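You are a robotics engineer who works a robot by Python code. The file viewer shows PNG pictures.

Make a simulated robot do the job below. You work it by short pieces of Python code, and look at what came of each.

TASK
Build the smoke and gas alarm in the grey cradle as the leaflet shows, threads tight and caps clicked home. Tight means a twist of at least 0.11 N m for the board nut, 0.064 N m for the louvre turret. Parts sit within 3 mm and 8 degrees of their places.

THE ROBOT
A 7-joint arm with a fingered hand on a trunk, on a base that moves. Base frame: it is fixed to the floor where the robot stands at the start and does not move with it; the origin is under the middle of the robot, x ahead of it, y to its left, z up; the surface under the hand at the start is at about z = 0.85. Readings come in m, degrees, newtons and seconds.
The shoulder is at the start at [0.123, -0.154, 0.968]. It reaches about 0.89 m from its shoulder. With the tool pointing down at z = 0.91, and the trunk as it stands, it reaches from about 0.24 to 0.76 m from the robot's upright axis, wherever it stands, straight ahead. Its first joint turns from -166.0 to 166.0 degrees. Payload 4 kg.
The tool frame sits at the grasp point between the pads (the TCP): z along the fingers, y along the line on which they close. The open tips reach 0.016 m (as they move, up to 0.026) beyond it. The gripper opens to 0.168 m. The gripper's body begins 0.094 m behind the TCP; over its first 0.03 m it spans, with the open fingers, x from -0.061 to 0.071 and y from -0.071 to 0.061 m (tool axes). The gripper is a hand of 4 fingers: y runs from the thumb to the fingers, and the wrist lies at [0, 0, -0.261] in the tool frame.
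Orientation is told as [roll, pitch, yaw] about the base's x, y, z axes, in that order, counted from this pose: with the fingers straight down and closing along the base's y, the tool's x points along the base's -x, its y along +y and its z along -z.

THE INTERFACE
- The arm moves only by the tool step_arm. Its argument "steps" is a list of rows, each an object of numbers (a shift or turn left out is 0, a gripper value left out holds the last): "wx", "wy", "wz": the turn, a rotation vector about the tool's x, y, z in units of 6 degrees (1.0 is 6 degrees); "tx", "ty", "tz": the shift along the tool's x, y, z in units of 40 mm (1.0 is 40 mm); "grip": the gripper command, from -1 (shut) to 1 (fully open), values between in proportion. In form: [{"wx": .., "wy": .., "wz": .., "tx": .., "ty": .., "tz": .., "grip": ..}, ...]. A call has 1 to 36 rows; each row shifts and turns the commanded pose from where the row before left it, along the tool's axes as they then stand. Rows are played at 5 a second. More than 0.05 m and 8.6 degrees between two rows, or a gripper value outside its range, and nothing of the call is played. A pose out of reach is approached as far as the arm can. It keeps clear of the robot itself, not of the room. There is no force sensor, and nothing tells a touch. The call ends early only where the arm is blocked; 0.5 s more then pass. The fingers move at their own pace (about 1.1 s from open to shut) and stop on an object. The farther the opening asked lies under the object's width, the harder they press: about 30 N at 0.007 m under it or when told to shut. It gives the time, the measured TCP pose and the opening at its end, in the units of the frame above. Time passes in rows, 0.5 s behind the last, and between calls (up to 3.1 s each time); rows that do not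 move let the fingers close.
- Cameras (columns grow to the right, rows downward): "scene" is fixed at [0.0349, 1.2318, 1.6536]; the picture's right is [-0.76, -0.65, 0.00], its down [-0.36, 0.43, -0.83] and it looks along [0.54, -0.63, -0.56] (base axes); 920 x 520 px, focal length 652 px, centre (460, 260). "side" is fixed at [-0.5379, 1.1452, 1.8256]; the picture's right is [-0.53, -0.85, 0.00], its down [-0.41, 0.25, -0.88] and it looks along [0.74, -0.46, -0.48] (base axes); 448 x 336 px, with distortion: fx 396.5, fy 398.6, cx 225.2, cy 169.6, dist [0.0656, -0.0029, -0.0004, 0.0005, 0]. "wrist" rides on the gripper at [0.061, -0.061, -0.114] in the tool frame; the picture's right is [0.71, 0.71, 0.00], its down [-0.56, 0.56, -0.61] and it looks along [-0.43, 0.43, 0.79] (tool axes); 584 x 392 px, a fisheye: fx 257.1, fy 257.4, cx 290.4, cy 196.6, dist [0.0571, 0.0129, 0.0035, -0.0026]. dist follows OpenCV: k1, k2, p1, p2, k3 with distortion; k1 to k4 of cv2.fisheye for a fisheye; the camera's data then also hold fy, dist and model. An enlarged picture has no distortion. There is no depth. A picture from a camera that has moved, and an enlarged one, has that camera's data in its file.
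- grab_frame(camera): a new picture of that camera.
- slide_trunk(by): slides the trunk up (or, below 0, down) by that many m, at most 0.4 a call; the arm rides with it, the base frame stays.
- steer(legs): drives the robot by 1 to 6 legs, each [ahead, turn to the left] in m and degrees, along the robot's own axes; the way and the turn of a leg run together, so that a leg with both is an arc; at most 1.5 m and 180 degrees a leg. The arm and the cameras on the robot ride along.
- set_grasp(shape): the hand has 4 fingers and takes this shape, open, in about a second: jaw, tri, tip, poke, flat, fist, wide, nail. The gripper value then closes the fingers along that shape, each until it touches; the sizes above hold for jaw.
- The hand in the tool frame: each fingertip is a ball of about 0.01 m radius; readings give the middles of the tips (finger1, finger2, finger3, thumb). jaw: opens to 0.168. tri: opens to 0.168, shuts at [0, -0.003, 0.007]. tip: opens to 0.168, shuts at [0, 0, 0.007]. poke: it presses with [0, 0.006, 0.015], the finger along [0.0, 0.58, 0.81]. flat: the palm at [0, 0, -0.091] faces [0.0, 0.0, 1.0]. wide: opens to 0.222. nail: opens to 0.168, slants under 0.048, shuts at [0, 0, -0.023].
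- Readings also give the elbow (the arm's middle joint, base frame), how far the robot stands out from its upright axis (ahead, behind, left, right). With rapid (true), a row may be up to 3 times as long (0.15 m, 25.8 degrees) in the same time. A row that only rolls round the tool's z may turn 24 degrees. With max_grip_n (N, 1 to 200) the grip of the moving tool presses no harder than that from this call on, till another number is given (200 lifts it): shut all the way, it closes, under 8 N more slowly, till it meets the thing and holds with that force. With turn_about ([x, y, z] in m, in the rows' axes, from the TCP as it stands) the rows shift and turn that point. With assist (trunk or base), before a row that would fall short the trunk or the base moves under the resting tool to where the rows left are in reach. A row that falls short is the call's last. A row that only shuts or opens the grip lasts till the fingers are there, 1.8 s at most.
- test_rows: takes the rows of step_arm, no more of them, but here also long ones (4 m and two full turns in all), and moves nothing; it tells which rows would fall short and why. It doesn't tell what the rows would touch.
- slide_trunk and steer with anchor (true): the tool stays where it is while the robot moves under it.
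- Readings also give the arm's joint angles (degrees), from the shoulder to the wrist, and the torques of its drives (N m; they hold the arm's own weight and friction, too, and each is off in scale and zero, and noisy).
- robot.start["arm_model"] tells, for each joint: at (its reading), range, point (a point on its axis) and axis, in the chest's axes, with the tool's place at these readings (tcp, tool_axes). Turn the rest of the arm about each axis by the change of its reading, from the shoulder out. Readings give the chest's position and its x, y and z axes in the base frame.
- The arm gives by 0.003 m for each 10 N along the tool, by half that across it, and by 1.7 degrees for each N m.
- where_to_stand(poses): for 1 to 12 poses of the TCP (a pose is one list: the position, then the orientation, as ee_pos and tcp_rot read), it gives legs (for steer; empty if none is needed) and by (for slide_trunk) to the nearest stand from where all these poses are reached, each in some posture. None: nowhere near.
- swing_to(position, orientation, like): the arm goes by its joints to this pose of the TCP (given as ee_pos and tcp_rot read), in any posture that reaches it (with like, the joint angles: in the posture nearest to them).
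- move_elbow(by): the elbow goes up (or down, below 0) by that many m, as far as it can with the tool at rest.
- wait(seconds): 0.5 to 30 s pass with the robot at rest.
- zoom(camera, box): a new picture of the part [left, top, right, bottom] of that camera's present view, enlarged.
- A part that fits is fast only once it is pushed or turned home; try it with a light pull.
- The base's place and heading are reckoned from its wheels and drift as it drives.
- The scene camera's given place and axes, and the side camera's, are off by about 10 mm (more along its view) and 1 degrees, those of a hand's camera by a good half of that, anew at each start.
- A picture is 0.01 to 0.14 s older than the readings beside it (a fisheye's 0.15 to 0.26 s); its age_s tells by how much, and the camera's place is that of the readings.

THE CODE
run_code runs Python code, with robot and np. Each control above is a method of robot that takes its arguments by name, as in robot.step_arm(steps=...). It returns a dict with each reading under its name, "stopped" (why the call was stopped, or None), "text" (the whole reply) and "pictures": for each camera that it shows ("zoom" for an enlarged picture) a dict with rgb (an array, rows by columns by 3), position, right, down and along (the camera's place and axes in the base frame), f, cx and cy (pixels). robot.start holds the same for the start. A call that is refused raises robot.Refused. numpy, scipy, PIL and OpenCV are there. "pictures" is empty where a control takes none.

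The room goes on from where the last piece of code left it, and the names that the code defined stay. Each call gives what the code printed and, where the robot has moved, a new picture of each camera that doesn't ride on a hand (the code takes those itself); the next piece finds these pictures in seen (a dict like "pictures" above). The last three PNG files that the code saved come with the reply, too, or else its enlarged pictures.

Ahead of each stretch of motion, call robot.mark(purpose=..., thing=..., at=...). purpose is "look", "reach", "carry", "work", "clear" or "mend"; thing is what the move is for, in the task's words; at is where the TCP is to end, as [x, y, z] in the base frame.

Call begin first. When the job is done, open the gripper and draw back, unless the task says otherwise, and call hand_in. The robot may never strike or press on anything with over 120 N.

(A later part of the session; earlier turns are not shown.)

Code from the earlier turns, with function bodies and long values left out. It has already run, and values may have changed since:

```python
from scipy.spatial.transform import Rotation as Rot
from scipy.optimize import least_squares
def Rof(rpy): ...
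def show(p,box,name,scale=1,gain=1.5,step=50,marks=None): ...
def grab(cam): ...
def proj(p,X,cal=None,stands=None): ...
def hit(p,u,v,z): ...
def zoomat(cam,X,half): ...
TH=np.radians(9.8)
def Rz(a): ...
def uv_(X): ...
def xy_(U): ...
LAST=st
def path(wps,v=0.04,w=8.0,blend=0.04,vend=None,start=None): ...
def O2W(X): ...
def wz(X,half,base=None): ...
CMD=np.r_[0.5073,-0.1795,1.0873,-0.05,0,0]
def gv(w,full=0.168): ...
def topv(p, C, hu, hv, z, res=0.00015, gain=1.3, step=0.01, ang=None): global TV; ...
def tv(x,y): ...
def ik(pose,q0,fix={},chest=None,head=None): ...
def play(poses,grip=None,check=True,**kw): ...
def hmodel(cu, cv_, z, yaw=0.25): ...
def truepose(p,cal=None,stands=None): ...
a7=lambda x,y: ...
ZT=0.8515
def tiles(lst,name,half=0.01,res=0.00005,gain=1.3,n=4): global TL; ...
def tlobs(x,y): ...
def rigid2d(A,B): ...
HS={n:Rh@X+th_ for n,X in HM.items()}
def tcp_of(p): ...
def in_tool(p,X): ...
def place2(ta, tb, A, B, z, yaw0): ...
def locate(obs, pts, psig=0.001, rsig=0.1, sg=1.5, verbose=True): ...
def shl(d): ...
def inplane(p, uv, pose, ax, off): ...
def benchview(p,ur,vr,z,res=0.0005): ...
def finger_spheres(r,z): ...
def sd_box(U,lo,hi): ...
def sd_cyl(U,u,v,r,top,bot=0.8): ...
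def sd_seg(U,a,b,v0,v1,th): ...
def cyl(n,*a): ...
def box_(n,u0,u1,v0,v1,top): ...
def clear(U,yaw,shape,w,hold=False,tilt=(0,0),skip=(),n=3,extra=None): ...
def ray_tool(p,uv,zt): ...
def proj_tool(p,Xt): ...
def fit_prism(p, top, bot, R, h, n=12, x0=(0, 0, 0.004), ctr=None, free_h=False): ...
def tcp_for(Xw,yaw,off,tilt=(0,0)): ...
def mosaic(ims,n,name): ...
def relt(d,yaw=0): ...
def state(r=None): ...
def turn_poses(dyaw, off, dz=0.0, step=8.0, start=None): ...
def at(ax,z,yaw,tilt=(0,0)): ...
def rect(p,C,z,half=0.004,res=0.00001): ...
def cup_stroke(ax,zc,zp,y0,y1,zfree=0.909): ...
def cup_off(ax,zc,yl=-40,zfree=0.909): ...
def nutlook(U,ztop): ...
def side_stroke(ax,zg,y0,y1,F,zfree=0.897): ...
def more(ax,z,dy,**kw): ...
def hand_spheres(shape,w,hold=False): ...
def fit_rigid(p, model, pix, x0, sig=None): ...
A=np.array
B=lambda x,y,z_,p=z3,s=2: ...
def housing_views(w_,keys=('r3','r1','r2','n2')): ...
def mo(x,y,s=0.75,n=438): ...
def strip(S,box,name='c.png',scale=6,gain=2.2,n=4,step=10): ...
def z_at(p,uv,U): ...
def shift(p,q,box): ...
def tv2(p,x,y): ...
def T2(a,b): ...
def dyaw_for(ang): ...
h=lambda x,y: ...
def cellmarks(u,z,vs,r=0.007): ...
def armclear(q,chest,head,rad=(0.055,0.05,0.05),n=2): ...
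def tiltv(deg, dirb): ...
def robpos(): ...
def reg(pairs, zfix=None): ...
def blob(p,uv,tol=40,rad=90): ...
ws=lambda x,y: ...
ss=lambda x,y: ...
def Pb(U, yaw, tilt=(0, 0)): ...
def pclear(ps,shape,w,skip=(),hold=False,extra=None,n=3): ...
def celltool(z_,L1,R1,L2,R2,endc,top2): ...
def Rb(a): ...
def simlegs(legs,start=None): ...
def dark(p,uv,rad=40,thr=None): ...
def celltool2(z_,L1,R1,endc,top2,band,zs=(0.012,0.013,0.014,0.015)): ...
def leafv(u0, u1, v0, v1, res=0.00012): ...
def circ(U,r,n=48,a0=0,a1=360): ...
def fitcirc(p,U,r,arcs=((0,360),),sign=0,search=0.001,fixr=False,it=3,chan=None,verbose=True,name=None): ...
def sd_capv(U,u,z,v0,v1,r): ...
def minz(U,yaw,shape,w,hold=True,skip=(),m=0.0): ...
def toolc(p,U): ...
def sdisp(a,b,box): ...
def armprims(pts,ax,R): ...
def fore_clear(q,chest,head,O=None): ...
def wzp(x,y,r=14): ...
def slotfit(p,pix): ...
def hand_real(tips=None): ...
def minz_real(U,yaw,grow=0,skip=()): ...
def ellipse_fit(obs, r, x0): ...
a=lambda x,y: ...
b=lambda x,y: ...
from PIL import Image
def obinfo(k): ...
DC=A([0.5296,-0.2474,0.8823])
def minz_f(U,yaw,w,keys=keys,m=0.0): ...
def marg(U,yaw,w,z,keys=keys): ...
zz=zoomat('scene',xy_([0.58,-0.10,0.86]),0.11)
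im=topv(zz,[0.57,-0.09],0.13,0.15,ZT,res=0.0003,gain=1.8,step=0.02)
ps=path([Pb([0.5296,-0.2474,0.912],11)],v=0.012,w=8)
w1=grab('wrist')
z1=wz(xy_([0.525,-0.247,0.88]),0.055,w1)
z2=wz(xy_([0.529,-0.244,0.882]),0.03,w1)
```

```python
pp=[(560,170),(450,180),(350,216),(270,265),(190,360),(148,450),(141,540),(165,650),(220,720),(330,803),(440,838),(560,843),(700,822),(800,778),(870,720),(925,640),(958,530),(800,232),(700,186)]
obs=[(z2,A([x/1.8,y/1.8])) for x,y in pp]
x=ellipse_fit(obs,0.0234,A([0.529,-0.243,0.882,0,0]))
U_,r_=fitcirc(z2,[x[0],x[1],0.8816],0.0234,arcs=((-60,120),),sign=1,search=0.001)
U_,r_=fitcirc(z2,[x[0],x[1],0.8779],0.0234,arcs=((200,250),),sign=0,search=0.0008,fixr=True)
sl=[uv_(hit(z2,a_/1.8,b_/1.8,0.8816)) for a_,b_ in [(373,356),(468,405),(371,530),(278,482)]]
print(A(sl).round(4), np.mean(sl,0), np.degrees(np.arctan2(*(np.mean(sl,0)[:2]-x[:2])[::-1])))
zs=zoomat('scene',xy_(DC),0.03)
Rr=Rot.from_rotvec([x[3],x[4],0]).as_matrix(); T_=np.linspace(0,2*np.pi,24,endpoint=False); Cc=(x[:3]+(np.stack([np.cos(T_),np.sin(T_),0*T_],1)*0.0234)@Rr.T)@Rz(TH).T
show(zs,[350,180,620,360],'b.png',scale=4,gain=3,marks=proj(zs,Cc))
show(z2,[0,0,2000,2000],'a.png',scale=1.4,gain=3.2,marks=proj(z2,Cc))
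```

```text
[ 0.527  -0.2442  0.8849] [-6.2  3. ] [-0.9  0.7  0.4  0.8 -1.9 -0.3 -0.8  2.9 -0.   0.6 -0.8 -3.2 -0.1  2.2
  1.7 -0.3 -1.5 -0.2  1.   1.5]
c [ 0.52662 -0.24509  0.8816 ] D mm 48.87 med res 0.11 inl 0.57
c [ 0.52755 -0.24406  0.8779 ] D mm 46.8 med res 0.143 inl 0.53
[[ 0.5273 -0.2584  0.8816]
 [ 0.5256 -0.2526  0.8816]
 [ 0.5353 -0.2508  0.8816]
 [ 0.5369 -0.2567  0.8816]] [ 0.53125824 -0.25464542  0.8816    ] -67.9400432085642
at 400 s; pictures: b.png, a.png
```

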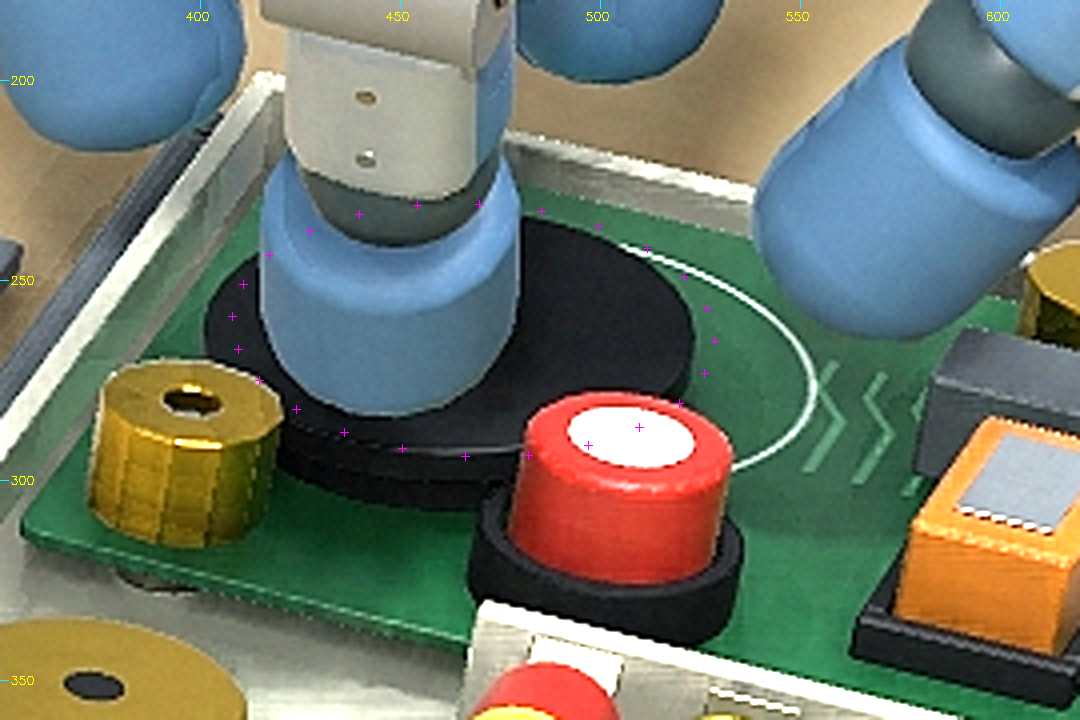

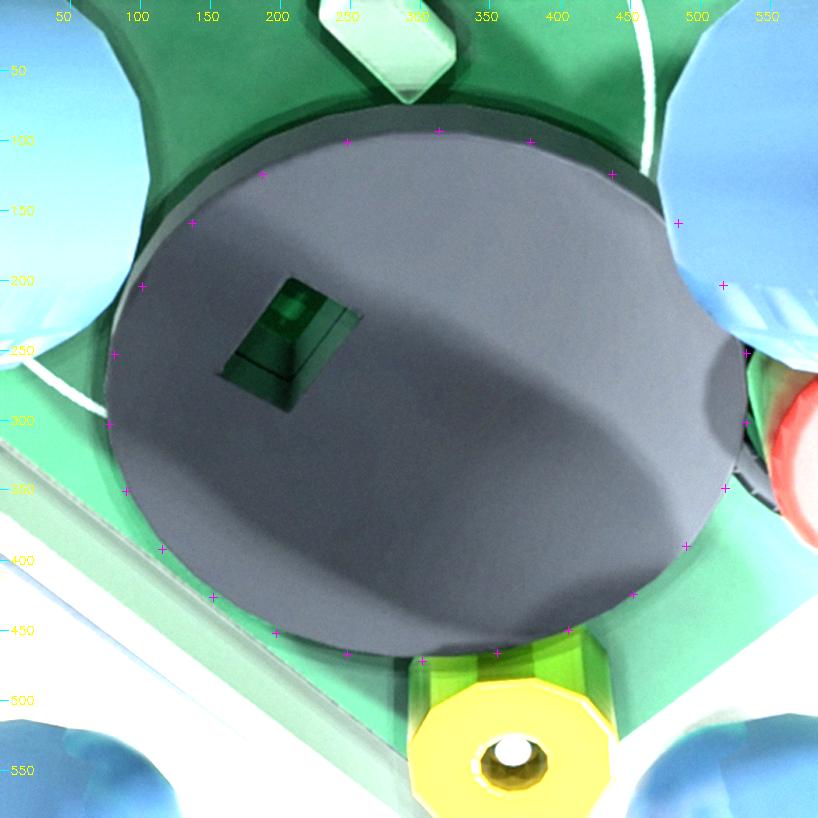

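```python
ps=[Pb([0.5280,-0.2455,0.906],11.5),Pb([0.5272,-0.2448,0.900],11.5),Pb([0.5272,-0.2448,0.8955],11.5),Pb([0.5272,-0.2448,0.8925],11.5),Pb([0.5272,-0.2448,0.8908],11.5)]
r=play(ps,grip=[gv(0.052)]*3+[gv(0.0475)]*2,max_grip_n=8); state()
print(uv_(O2W(A(LAST['ee_pos']))))
w2=grab('wrist'); z1=wz(xy_([0.527,-0.244,0.883]),0.05,w2)
show(z1,[0,0,2000,2000],'a.png',scale=1.7,gain=2.4)
zs=zoomat('scene',xy_(DC),0.03); show(zs,[300,130,680,400],'b.png',scale=3,gain=3)
```

```text
t 401.4 stopped None ee [0.5539, -0.1572, 0.8922] [-0.2, -0.2, 10.5] w 0.0475 
 q [61.5, -107.3, 5.6, 138.0, 0.4, 36.4, -48.9] tau [0.32, -0.52, -7.0, -3.63, -0.11, -0.01, 0.0] chest [0.2391, -0.231, 1.1032]
 meas-cmd mm [-0.2  1.4  1.4] deg [-0.02 -0.16 -0.23]
tips [[29.3, 0.0, 6.0], [-0.4, 30.3, 6.4], [-30.7, -0.7, 6.5], [0.1, -32.1, 5.8]]
[ 0.52718616 -0.24336708  0.8922    ]
at 401 s; pictures: scene, side, a.png, b.png
```

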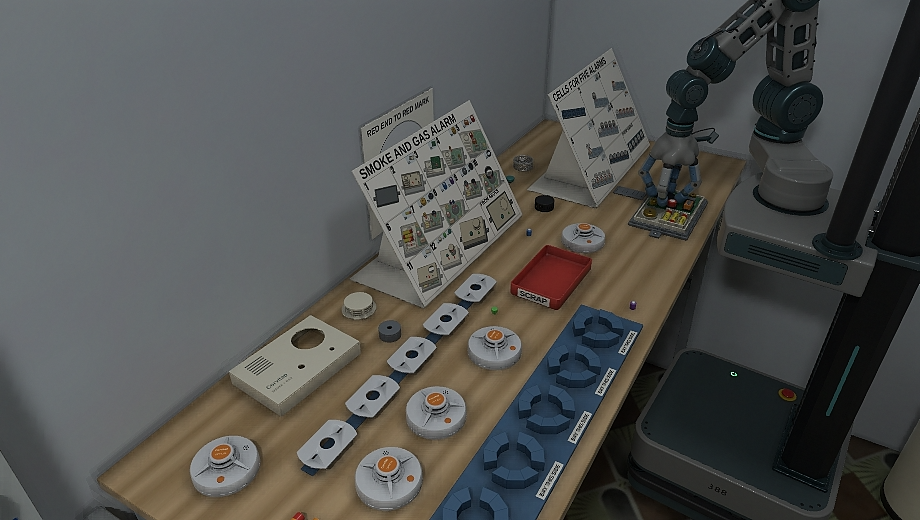

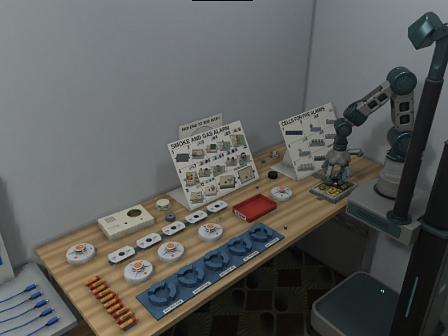

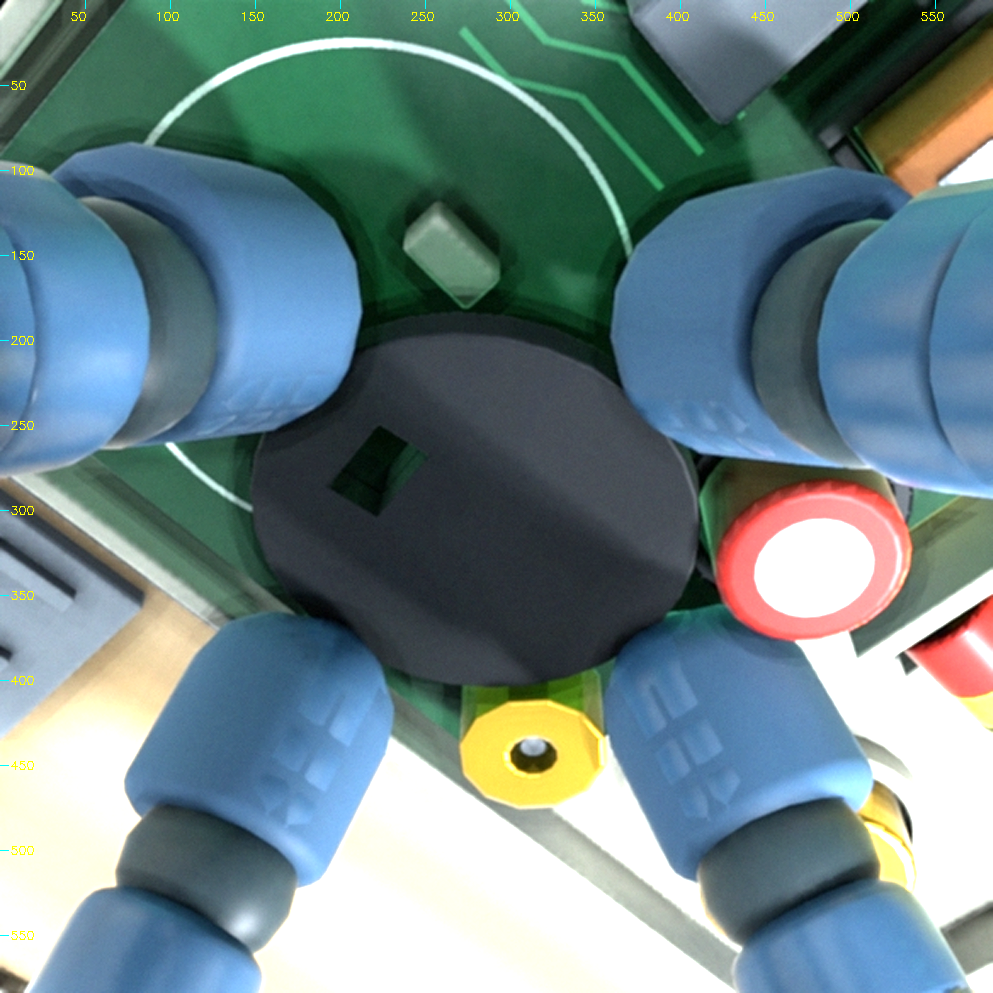

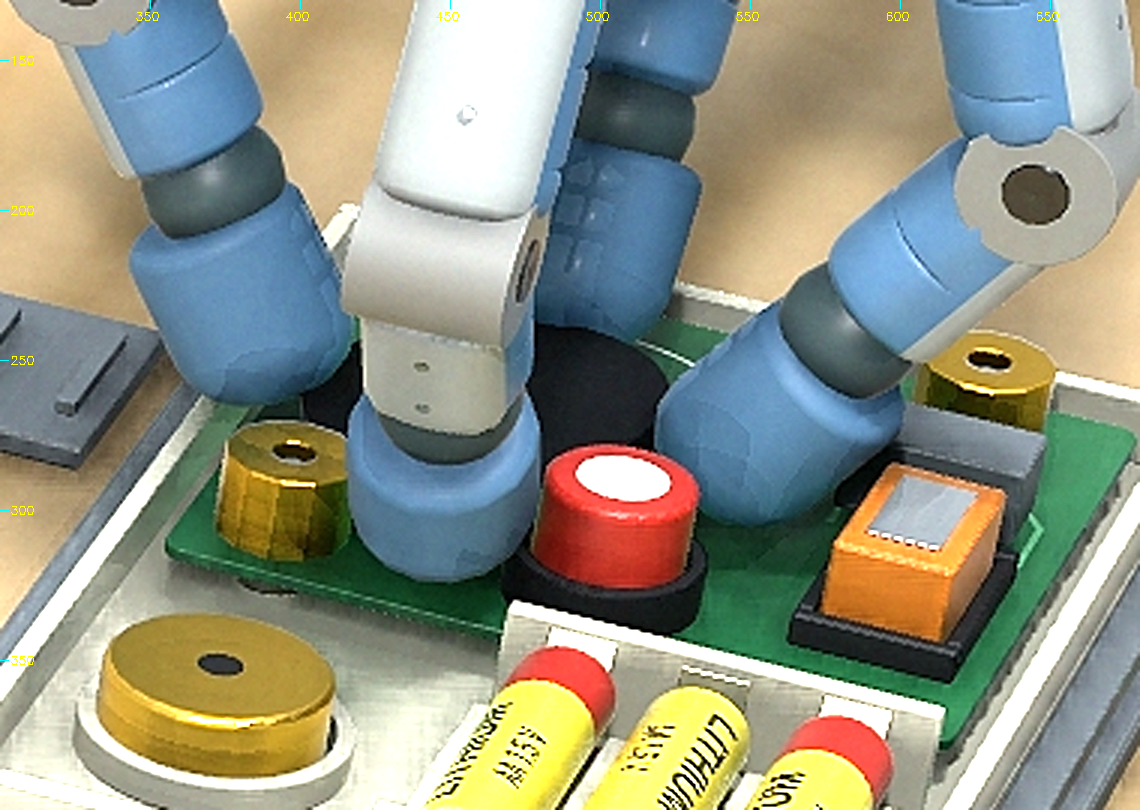

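```python
ps=[CMD.copy(),Pb([0.5272,-0.2455,0.8900],11.5),Pb([0.5272,-0.2455,0.8882],11.5)]
r=play(ps,grip=gv(0.052),max_grip_n=200); state()
print(uv_(O2W(A(LAST['ee_pos']))))
w2=grab('wrist'); z1=wz(xy_([0.527,-0.244,0.883]),0.045,w2)
show(z1,[0,0,2000,2000],'a.png',scale=1.7,gain=2.4)
zs=zoomat('scene',xy_(DC),0.03); show(zs,[300,130,680,400],'b.png',scale=3,gain=3)
```

```text
t 403.0 stopped None ee [0.5536, -0.1595, 0.8881] [-0.2, -0.2, 10.5] w 0.0504 
 q [61.5, -107.2, 6.1, 138.4, 0.3, 35.6, -49.0] tau [0.33, -0.19, -7.52, -4.13, -0.16, 0.13, 0.02] chest [0.2392, -0.2309, 1.1032]
 meas-cmd mm [-0.6 -0.2 -0.1] deg [-0.02 -0.16 -0.23]
tips [[31.1, 0.7, 6.0], [0.3, 32.9, 6.5], [-34.2, -0.4, 6.3], [-0.7, -34.0, 6.3]]
[ 0.52653688 -0.24559383  0.8881    ]
at 403 s; pictures: scene, side, a.png, b.png
```

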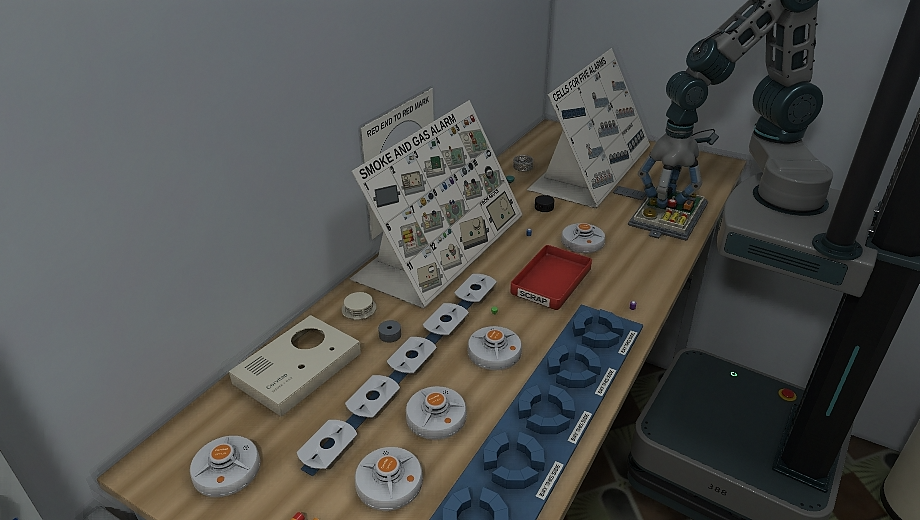

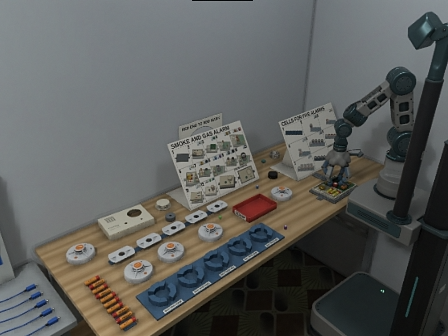

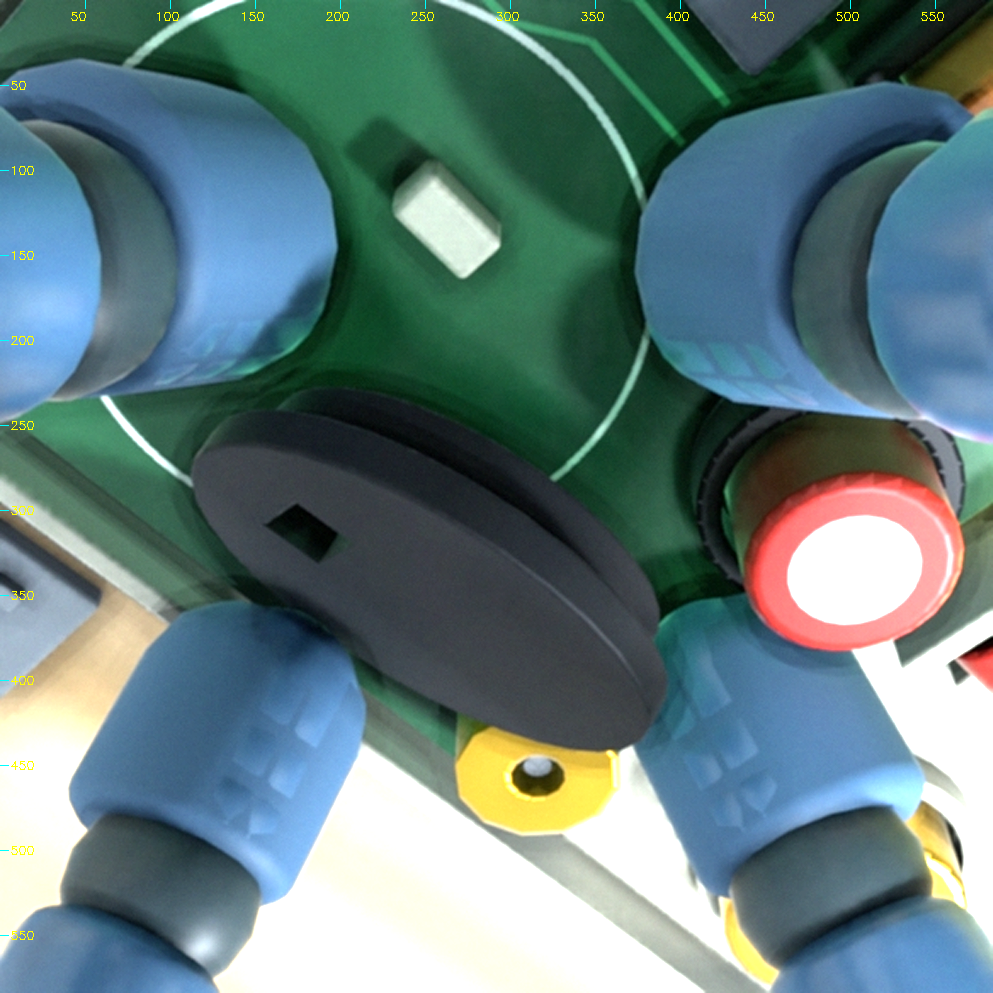

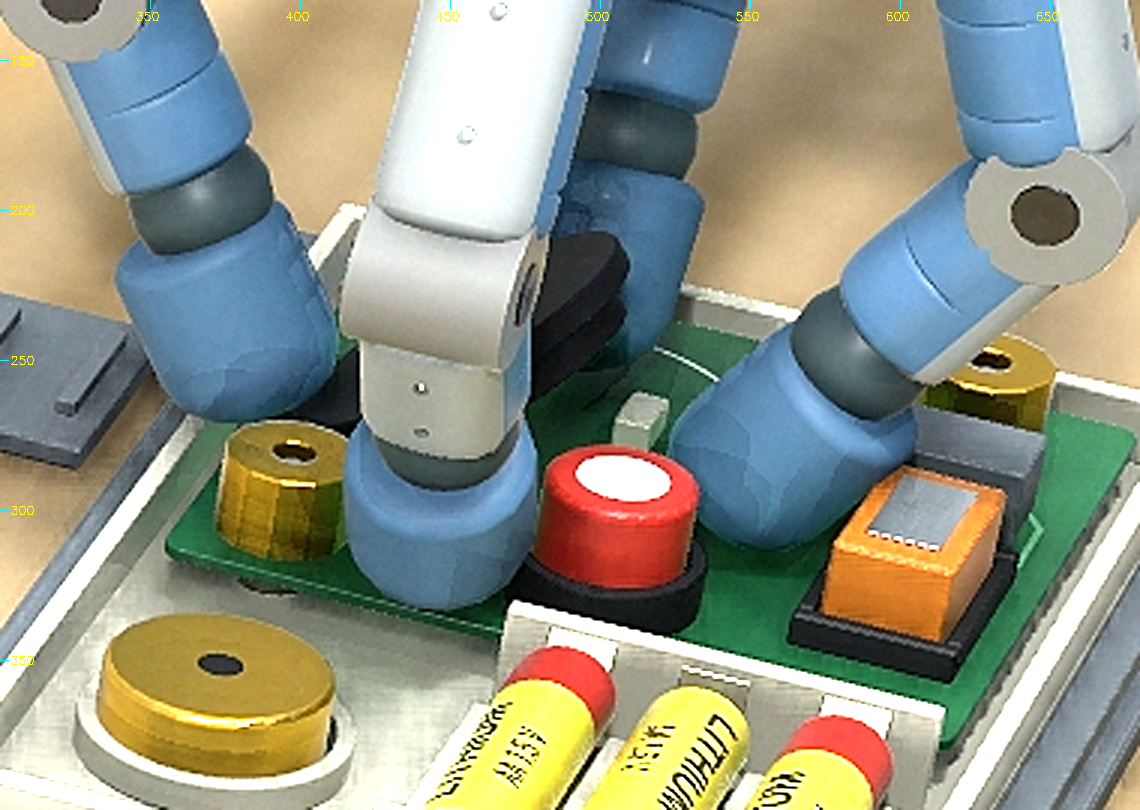

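```python
w3=grab('wrist'); z3=wz(xy_([0.533,-0.244,0.888]),0.036,w3)
show(z3,[0,0,2000,2000],'a.png',scale=1.8,gain=3.2)
zs=zoomat('scene',xy_(DC),0.03); show(zs,[340,150,600,340],'b.png',scale=4,gain=4)
zd=zoomat('side',xy_(DC),0.03); show(zd,[140,80,330,240],'c.png',scale=5,gain=3.5)
```

```text
at 403 s; pictures: a.png, b.png, c.png
```

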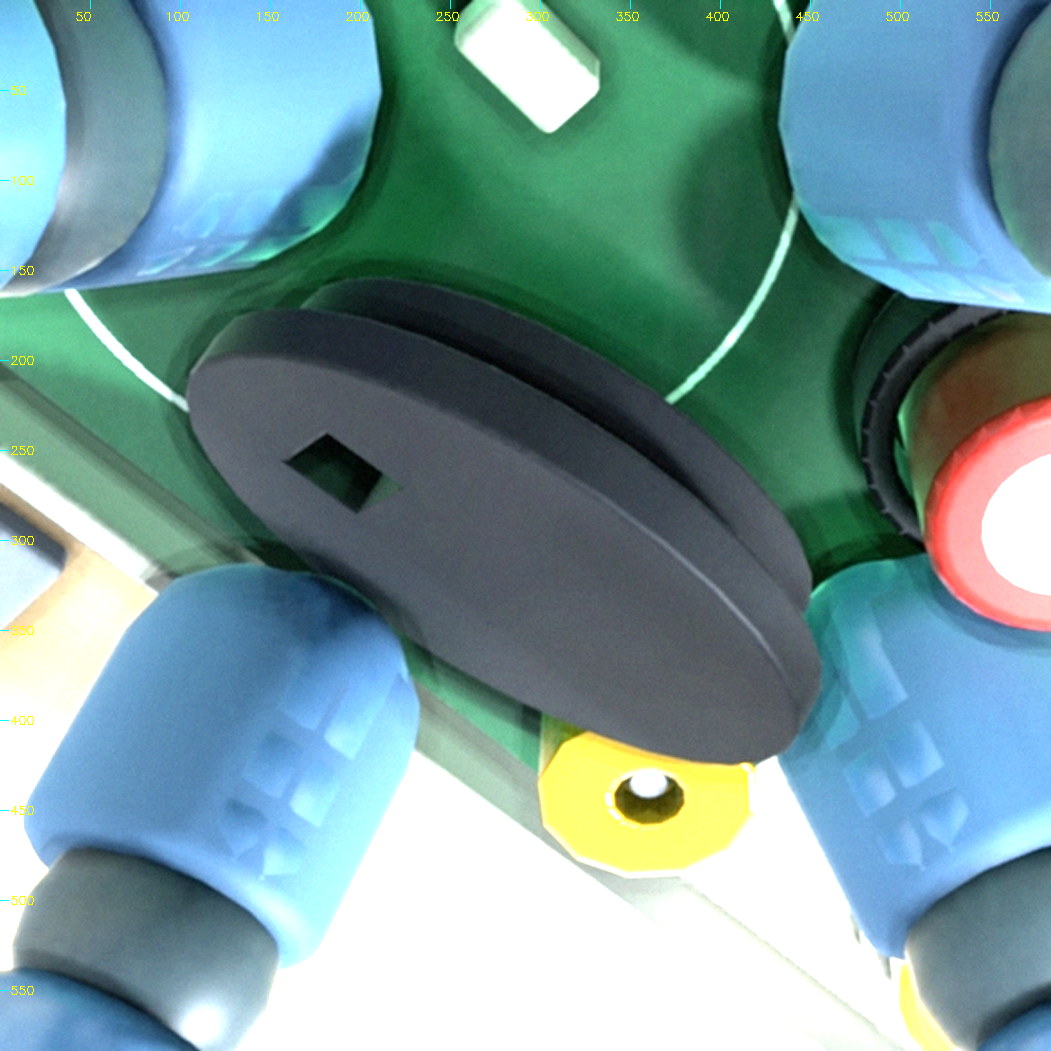

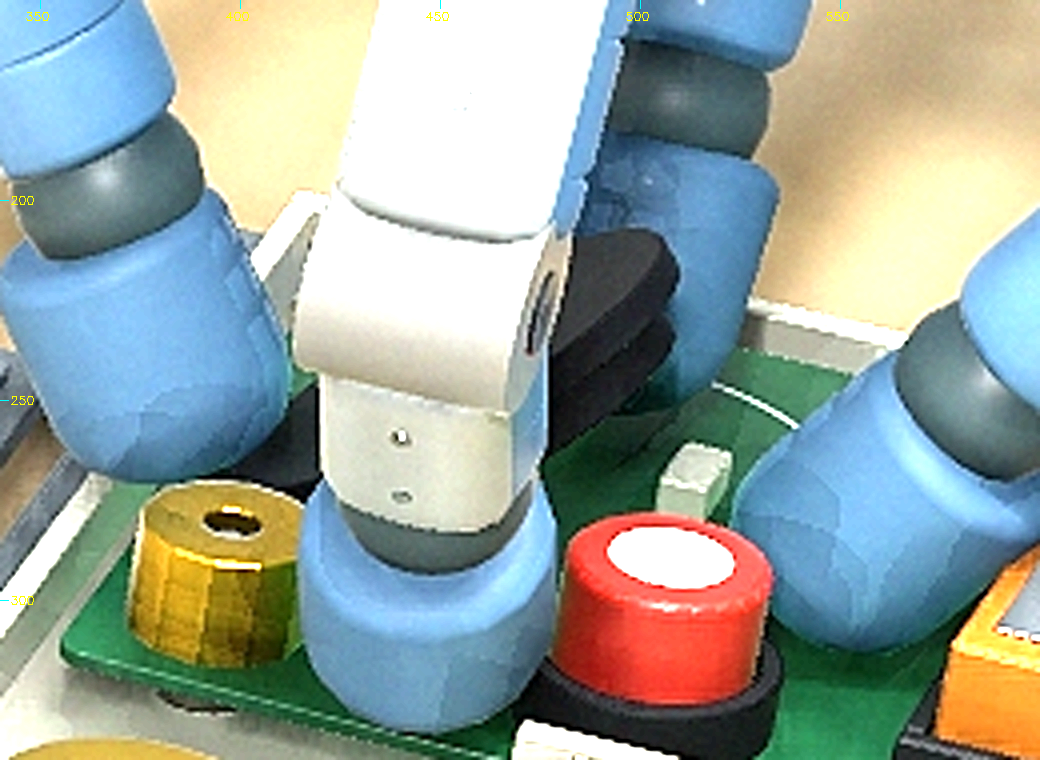

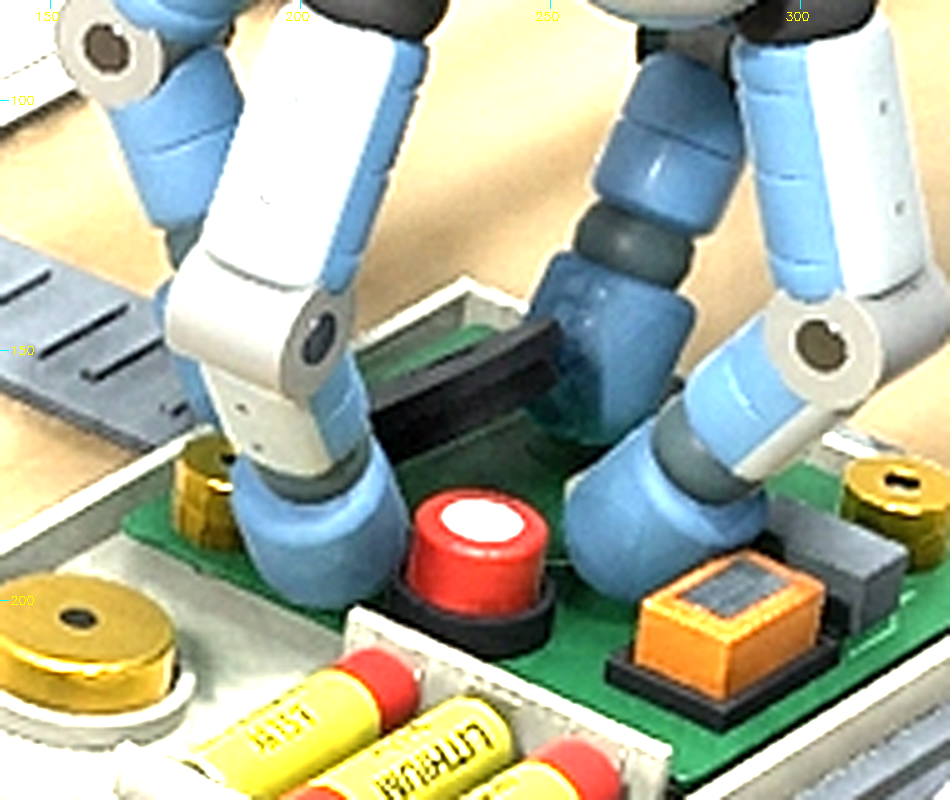

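```python
pp=[(189,402),(205,370),(250,353),(300,360),(400,392),(500,440),(600,495),(700,572),(770,650),(801,712),(785,750),(740,763),(650,745),(550,712),(440,660),(300,548),(240,490),(203,443)]
obs=[(z3,A([x_/1.8,y_/1.8])) for x_,y_ in pp]
def ell(obs,r,x0,wz_=1e9):
    T=np.linspace(0,2*np.pi,1440)
    def f(x):
        Rr=Rot.from_rotvec([x[3],x[4],0]).as_matrix(); C=(x[:3]+(np.stack([np.cos(T),np.sin(T),0*T],1)*r)@Rr.T)@Rz(TH).T; out=[]; cache={}
        for p,uv in obs:
            if id(p) not in cache: cache[id(p)]=proj(p,C)
            q=cache[id(p)]; d=np.linalg.norm(q-uv,axis=1); i=d.argmin(); t_=q[(i+1)%1439]-q[i-1]; t_/=np.linalg.norm(t_); e=uv-q[i]; out.append(t_[0]*e[1]-t_[1]*e[0])
        return np.r_[out,(x[2]-x0[2])/wz_]
    s=least_squares(f,x0,x_scale=[1e-3]*3+[.02]*2); n=Rot.from_rotvec([s.x[3],s.x[4],0]).apply([0,0,1])
    print(s.x[:3].round(4),'tilt',np.degrees(np.arccos(n[2])).round(1),'normal az',np.degrees(np.arctan2(n[1],n[0])).round(1),'rms',np.sqrt((s.fun**2).mean()).round(2)); return s.x
def disc_pts(x,r,d=0.0,n=36):
    Rr=Rot.from_rotvec([x[3],x[4],0]).as_matrix(); T=np.linspace(0,2*np.pi,n,endpoint=False)
    return x[:3]+(np.stack([np.cos(T)*r,np.sin(T)*r,0*T-d],1))@Rr.T
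xd=ell(obs,0.0234,A([0.535,-0.245,0.889,0,0.6]))
print('lowest',disc_pts(xd,0.0234,0.0037)[:,2].min(),disc_pts(xd,0.02,0.0093)[:,2].min(),'highest',disc_pts(xd,0.0234)[:,2].max())
M=np.vstack([disc_pts(xd,0.0234),disc_pts(xd,0.0234,0.0037),disc_pts(xd,0.02,0.0093)])
show(z3,[0,0,2000,2000],'a.png',scale=1.8,gain=3.2,marks=proj(z3,M@Rz(TH).T))
show(zs,[340,150,600,340],'b.png',scale=4,gain=4,marks=proj(zs,(M+[0.0022,-0.0025,0])@Rz(TH).T))
print('tips',[uv_(O2W(t_)).round(4) for t_ in (A(LAST['ee_pos'])+A(LAST['fingertips'])@Rof(LAST['tcp_rot']).T)])
```

```text
[ 0.5353 -0.2458  0.8932] tilt 40.7 normal az 0.1 rms 1.23
lowest 0.8751204127888499 0.8730905363072635 highest 0.9084359445637847
tips [array([ 0.4955, -0.2458,  0.882 ]), array([ 0.5253, -0.2127,  0.8815]), array([ 0.5608, -0.245 ,  0.8819]), array([ 0.5283, -0.2796,  0.8819])]
at 403 s; pictures: a.png, b.png
```

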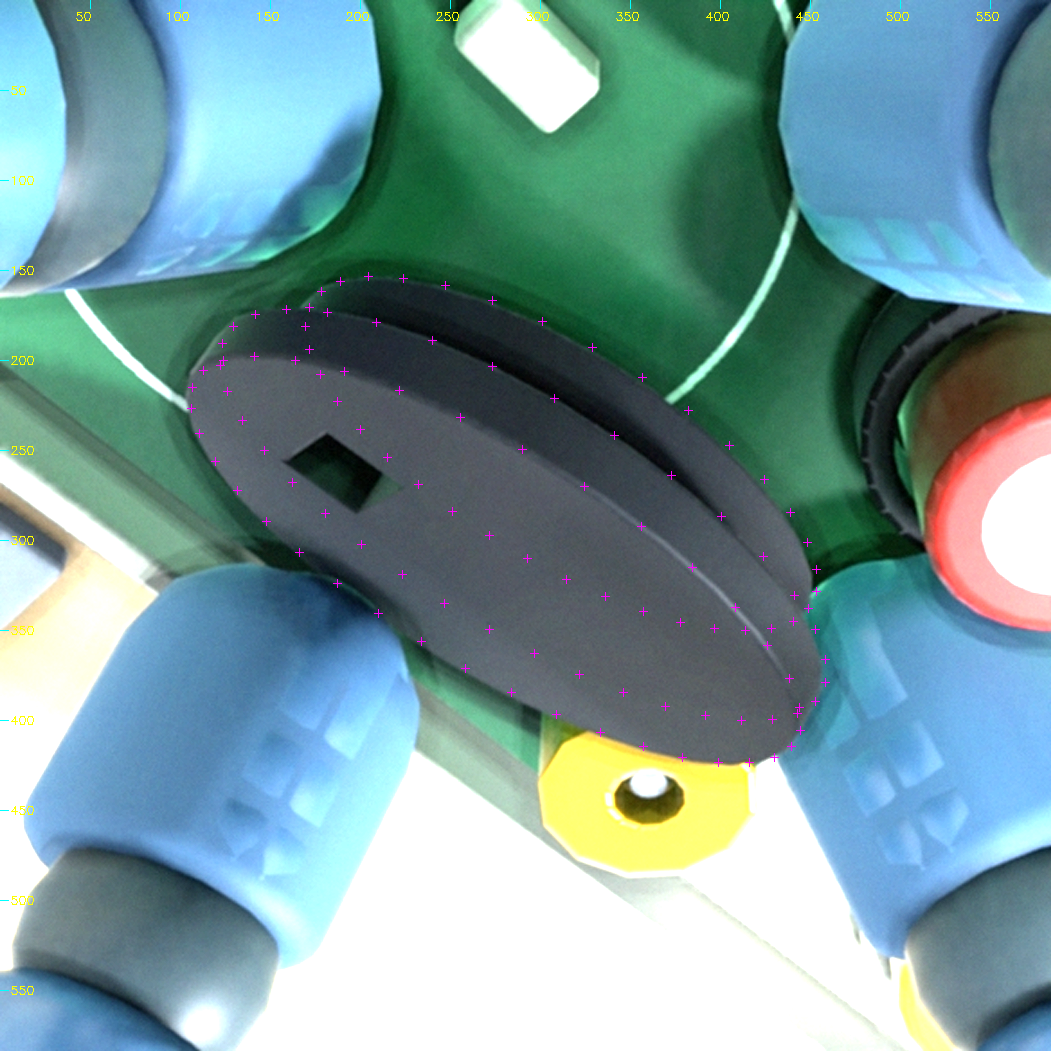

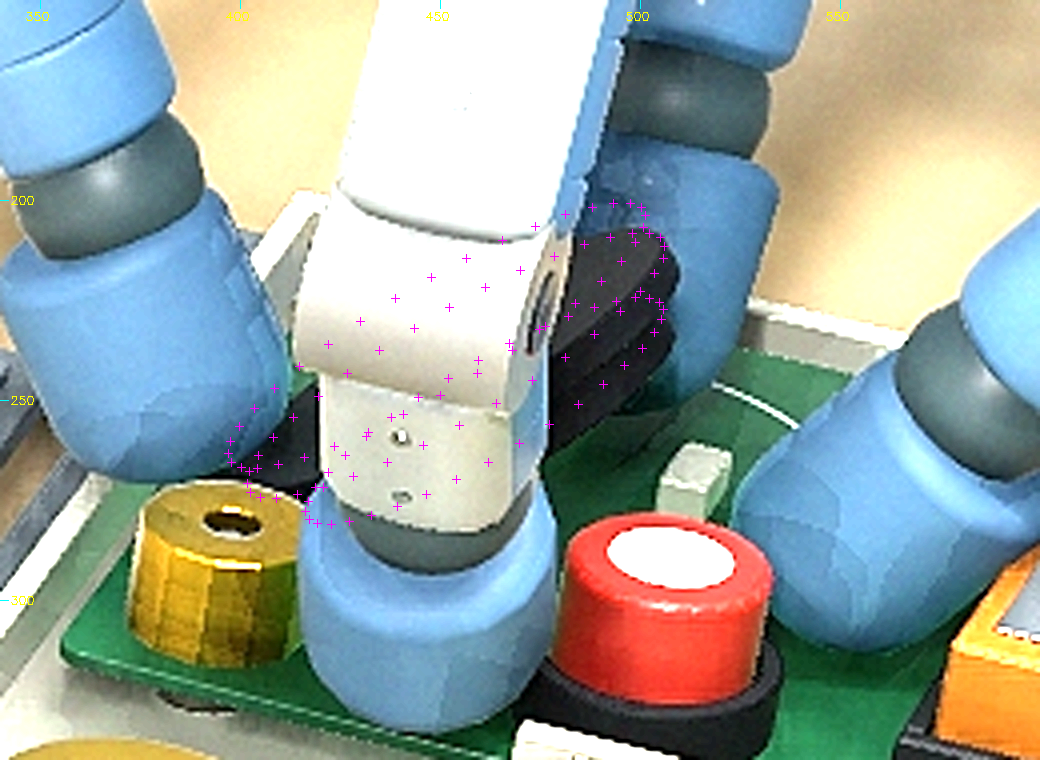

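```python
ps=[CMD.copy()]*6
r=play(ps,grip=[gv(0.0405)]*6,max_grip_n=3); state()
print(uv_(O2W(A(LAST['ee_pos']))))
def tipsB(): return A([uv_(O2W(t_)) for t_ in (A(LAST['ee_pos'])+A(LAST['fingertips'])@Rof(LAST['tcp_rot']).T)])
print(tipsB().round(4))
def look3(C=[0.531,-0.245,0.89],half=0.04):
    global w3,z3,zs,zd
    w3=grab('wrist'); z3=wz(xy_(C),half,w3); show(z3,[0,0,2000,2000],'a.png',scale=1.8,gain=3.0)
    zs=zoomat('scene',xy_(C),0.03); zd=zoomat('side',xy_(C),0.03)
    i1=show(zs,[320,140,600,380],None,scale=3,gain=3.5); i2=show(zd,[150,100,300,220],None,scale=6,gain=3.2)
    Image.fromarray(np.hstack([i1,i2])).save('b.png')
look3()
```

```text
t 405.0 stopped None ee [0.5536, -0.1595, 0.8885] [-0.2, -0.2, 10.5] w 0.041 
 q [61.5, -107.2, 6.0, 138.3, 0.3, 35.6, -49.0] tau [0.24, -0.03, -7.46, -3.75, -0.06, 0.09, 0.01] chest [0.2391, -0.231, 1.1032]
 meas-cmd mm [-0.6 -0.2  0.3] deg [-0.02 -0.16 -0.23]
tips [[24.2, -0.1, 4.8], [0.6, 27.6, 6.0], [-27.7, -0.6, 6.0], [-0.3, -28.9, 5.5]]
[ 0.52653688 -0.24559383  0.8885    ]
[[ 0.5024 -0.2464  0.8836]
 [ 0.5252 -0.218   0.8824]
 [ 0.5543 -0.2454  0.8826]
 [ 0.5277 -0.2745  0.8831]]
at 405 s; pictures: scene, side, a.png, b.png
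```

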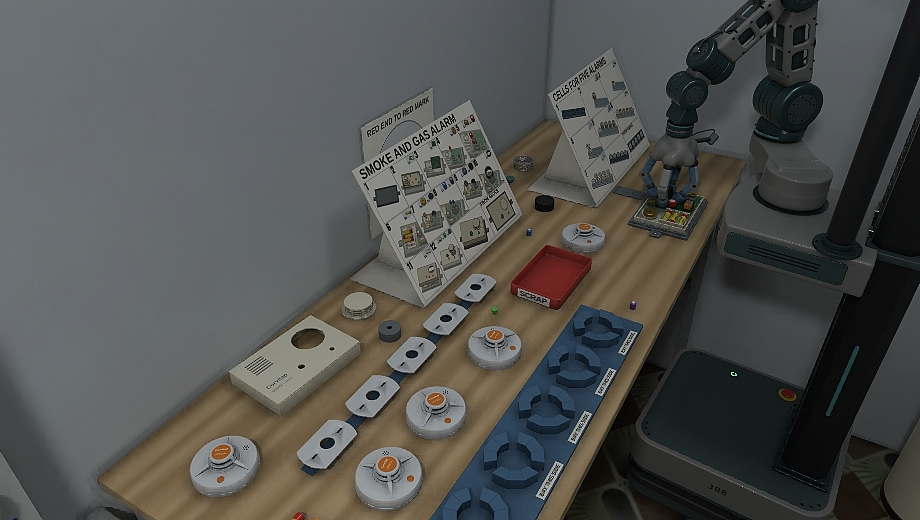

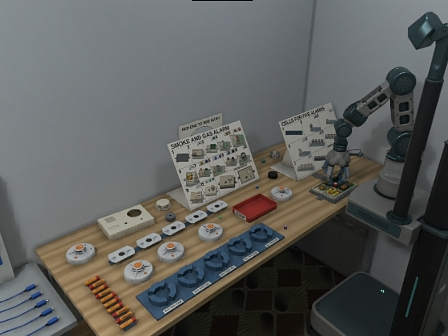

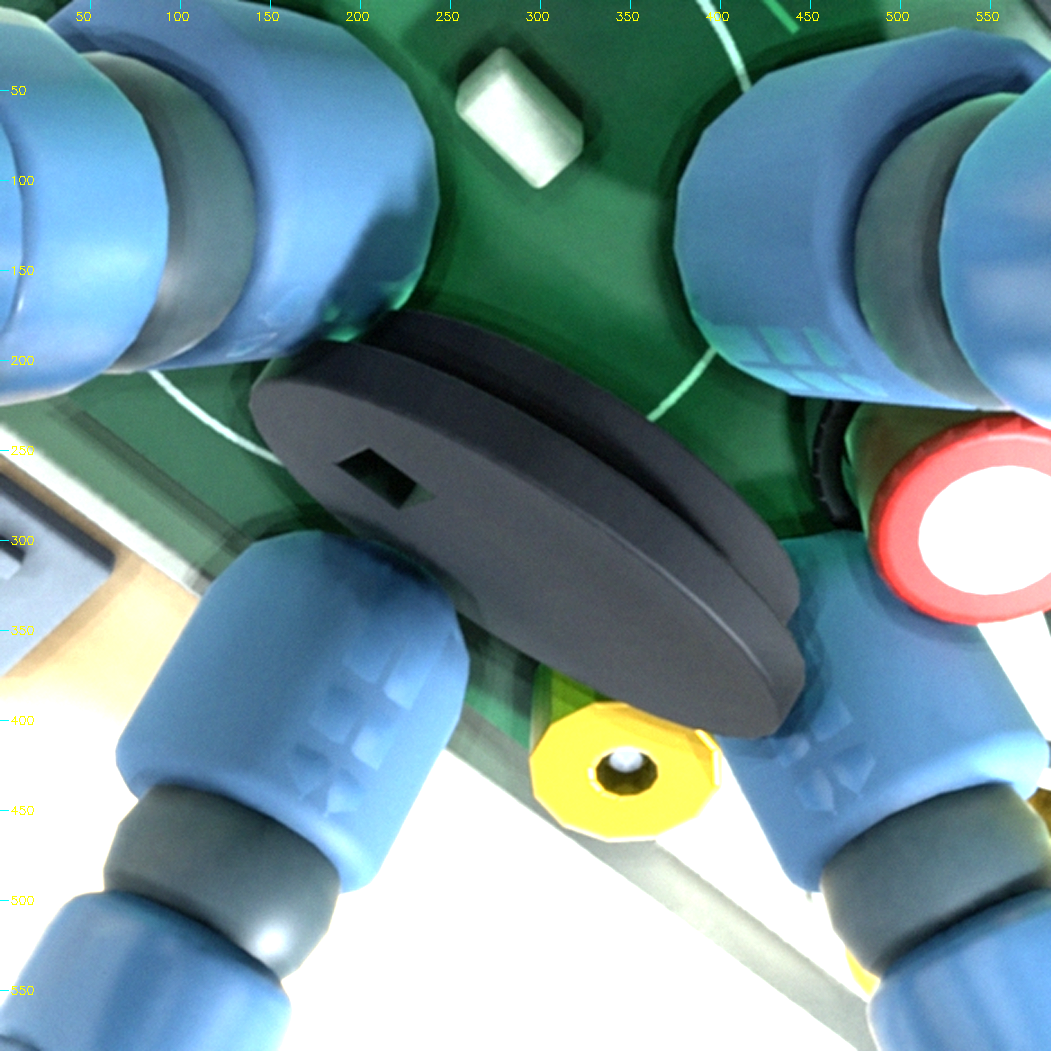

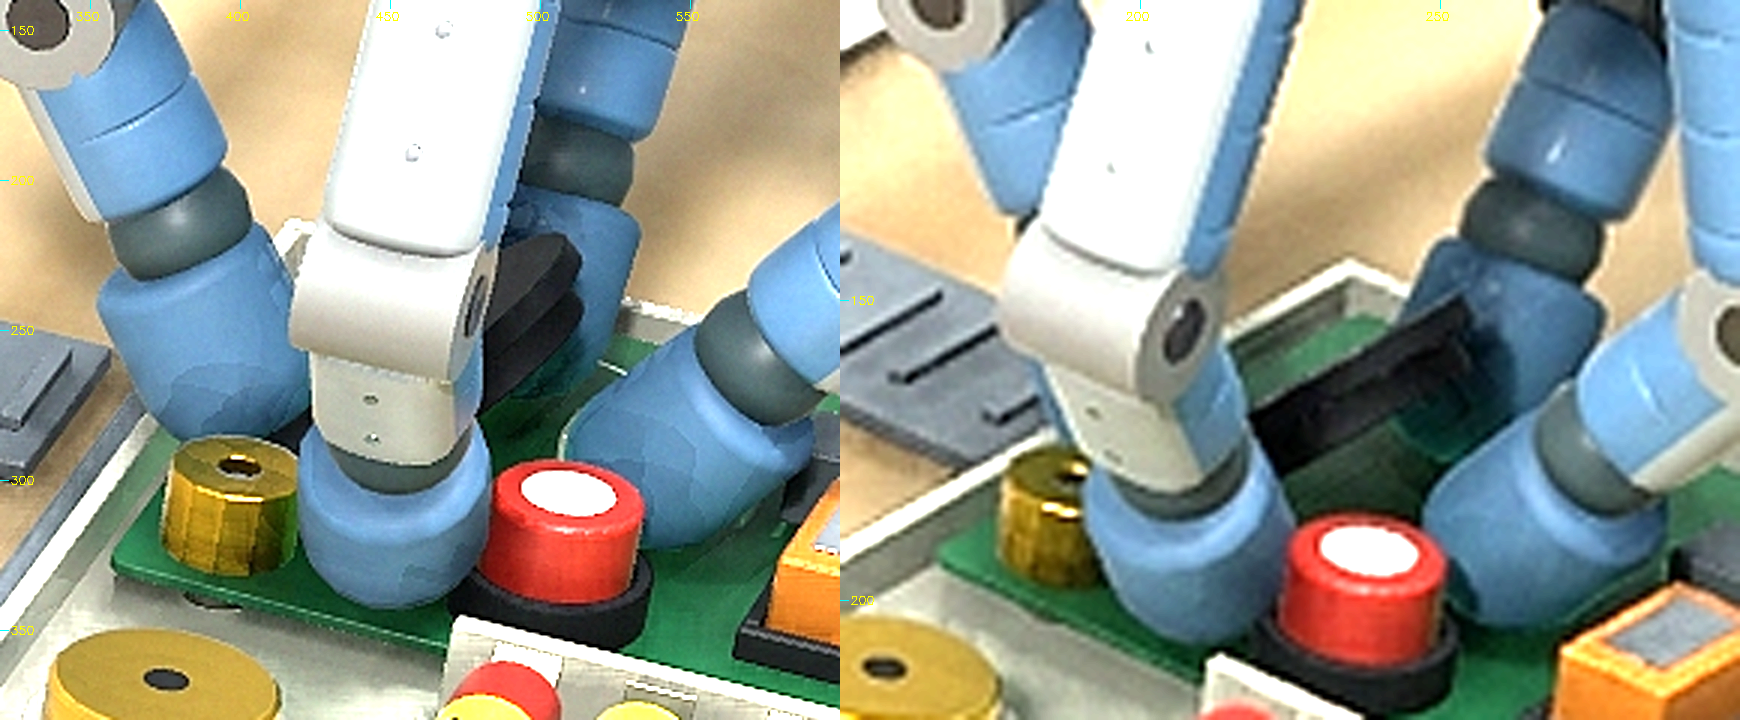

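```python
pp=[(251,402),(262,384),(290,376),(330,382),(400,404),(500,453),(600,515),(700,595),(750,652),(779,712),(772,732),(745,737),(690,722),(620,698),(540,662),(470,620),(330,515),(285,466),(260,430)]
obs=[(z3,A([x_/1.8,y_/1.8])) for x_,y_ in pp]
xd=ell(obs,0.0234,xd)
print('lowest',disc_pts(xd,0.0234,0.0037)[:,2].min(),disc_pts(xd,0.02,0.0093)[:,2].min(),'highest',disc_pts(xd,0.0234)[:,2].max())
def indisc(x,Pts):
    Rr=Rot.from_rotvec([x[3],x[4],0]).as_matrix(); L=(A(Pts)-x[:3])@Rr; return L
print((indisc(xd,tipsB())*1000).round(1))
M=np.vstack([disc_pts(xd,0.0234),disc_pts(xd,0.0234,0.0037),disc_pts(xd,0.02,0.0093)])
show(z3,[0,0,2000,2000],'a.png',scale=1.8,gain=3.2,marks=proj(z3,M@Rz(TH).T))
B_=disc_pts(xd,0.02,0.0093,360); print('pivot',B_[B_[:,2].argmin()])
```

```text
[ 0.5329 -0.2454  0.8936] tilt 45.1 normal az 0.6 rms 0.94
lowest 0.874415931474972 0.8728659580606327 highest 0.9101508221293775
[[-14.5  -0.9 -28.6]
 [  2.4  27.4 -13.2]
 [ 22.9  -0.    7.4]
 [  3.9 -29.  -11.3]]
pivot [ 0.54040265 -0.24516157  0.87286562]
at 405 s; pictures: a.png
```

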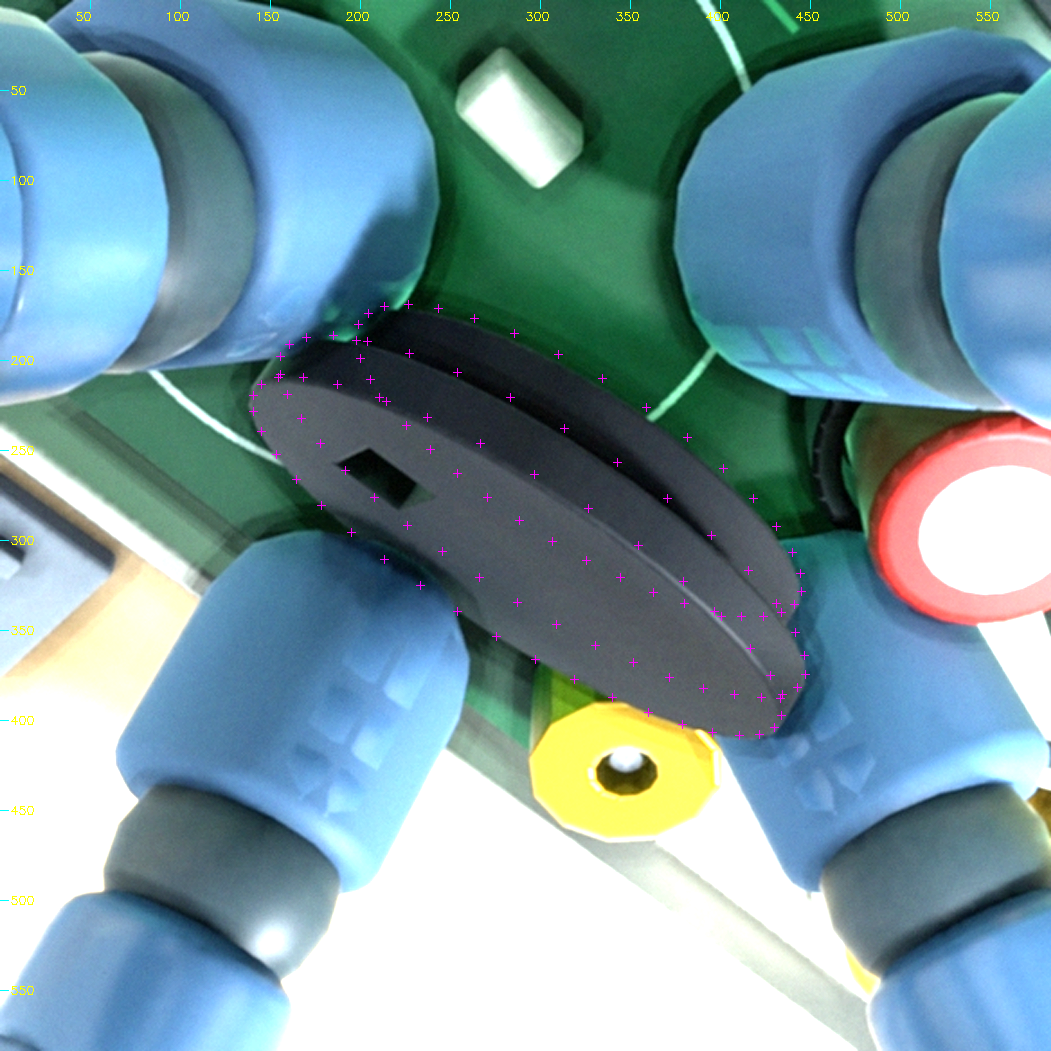

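```python
dz=np.cumsum([0,0,0.5,0.5,0.5,0.5,1,1.3,1.3,1.3,1.3,1.3,1.3,1.2,0,0])*1e-3
ps=[CMD+A([0,0,d_,0,0,0]) for d_ in dz]
r=play(ps,grip=[-1]*len(ps),max_grip_n=3); state()
print(uv_(O2W(A(LAST['ee_pos'])))); print(tipsB().round(4))
look3([0.531,-0.245,0.895])
```

```text
t 408.4 stopped None ee [0.5529, -0.1585, 0.8991] [-0.2, -0.1, 10.5] w 0.0406 
 q [61.5, -107.1, 3.9, 137.8, 0.3, 38.3, -49.1] tau [0.17, -0.18, -6.78, -4.44, 0.01, -0.02, -0.02] chest [0.2392, -0.231, 1.1032]
 meas-cmd mm [-1.3  0.8 -1.1] deg [-0.02 -0.18 -0.13]
tips [[24.2, -0.1, 4.8], [0.6, 27.6, 6.0], [-26.8, 0.5, 6.4], [0.6, -27.8, 5.8]]
[ 0.52599857 -0.24449829  0.8991    ]
[[ 0.5018 -0.2453  0.8943]
 [ 0.5246 -0.2169  0.893 ]
 [ 0.5528 -0.2432  0.8927]
 [ 0.5262 -0.2723  0.8934]]
at 408 s; pictures: scene, side, a.png, b.png
```

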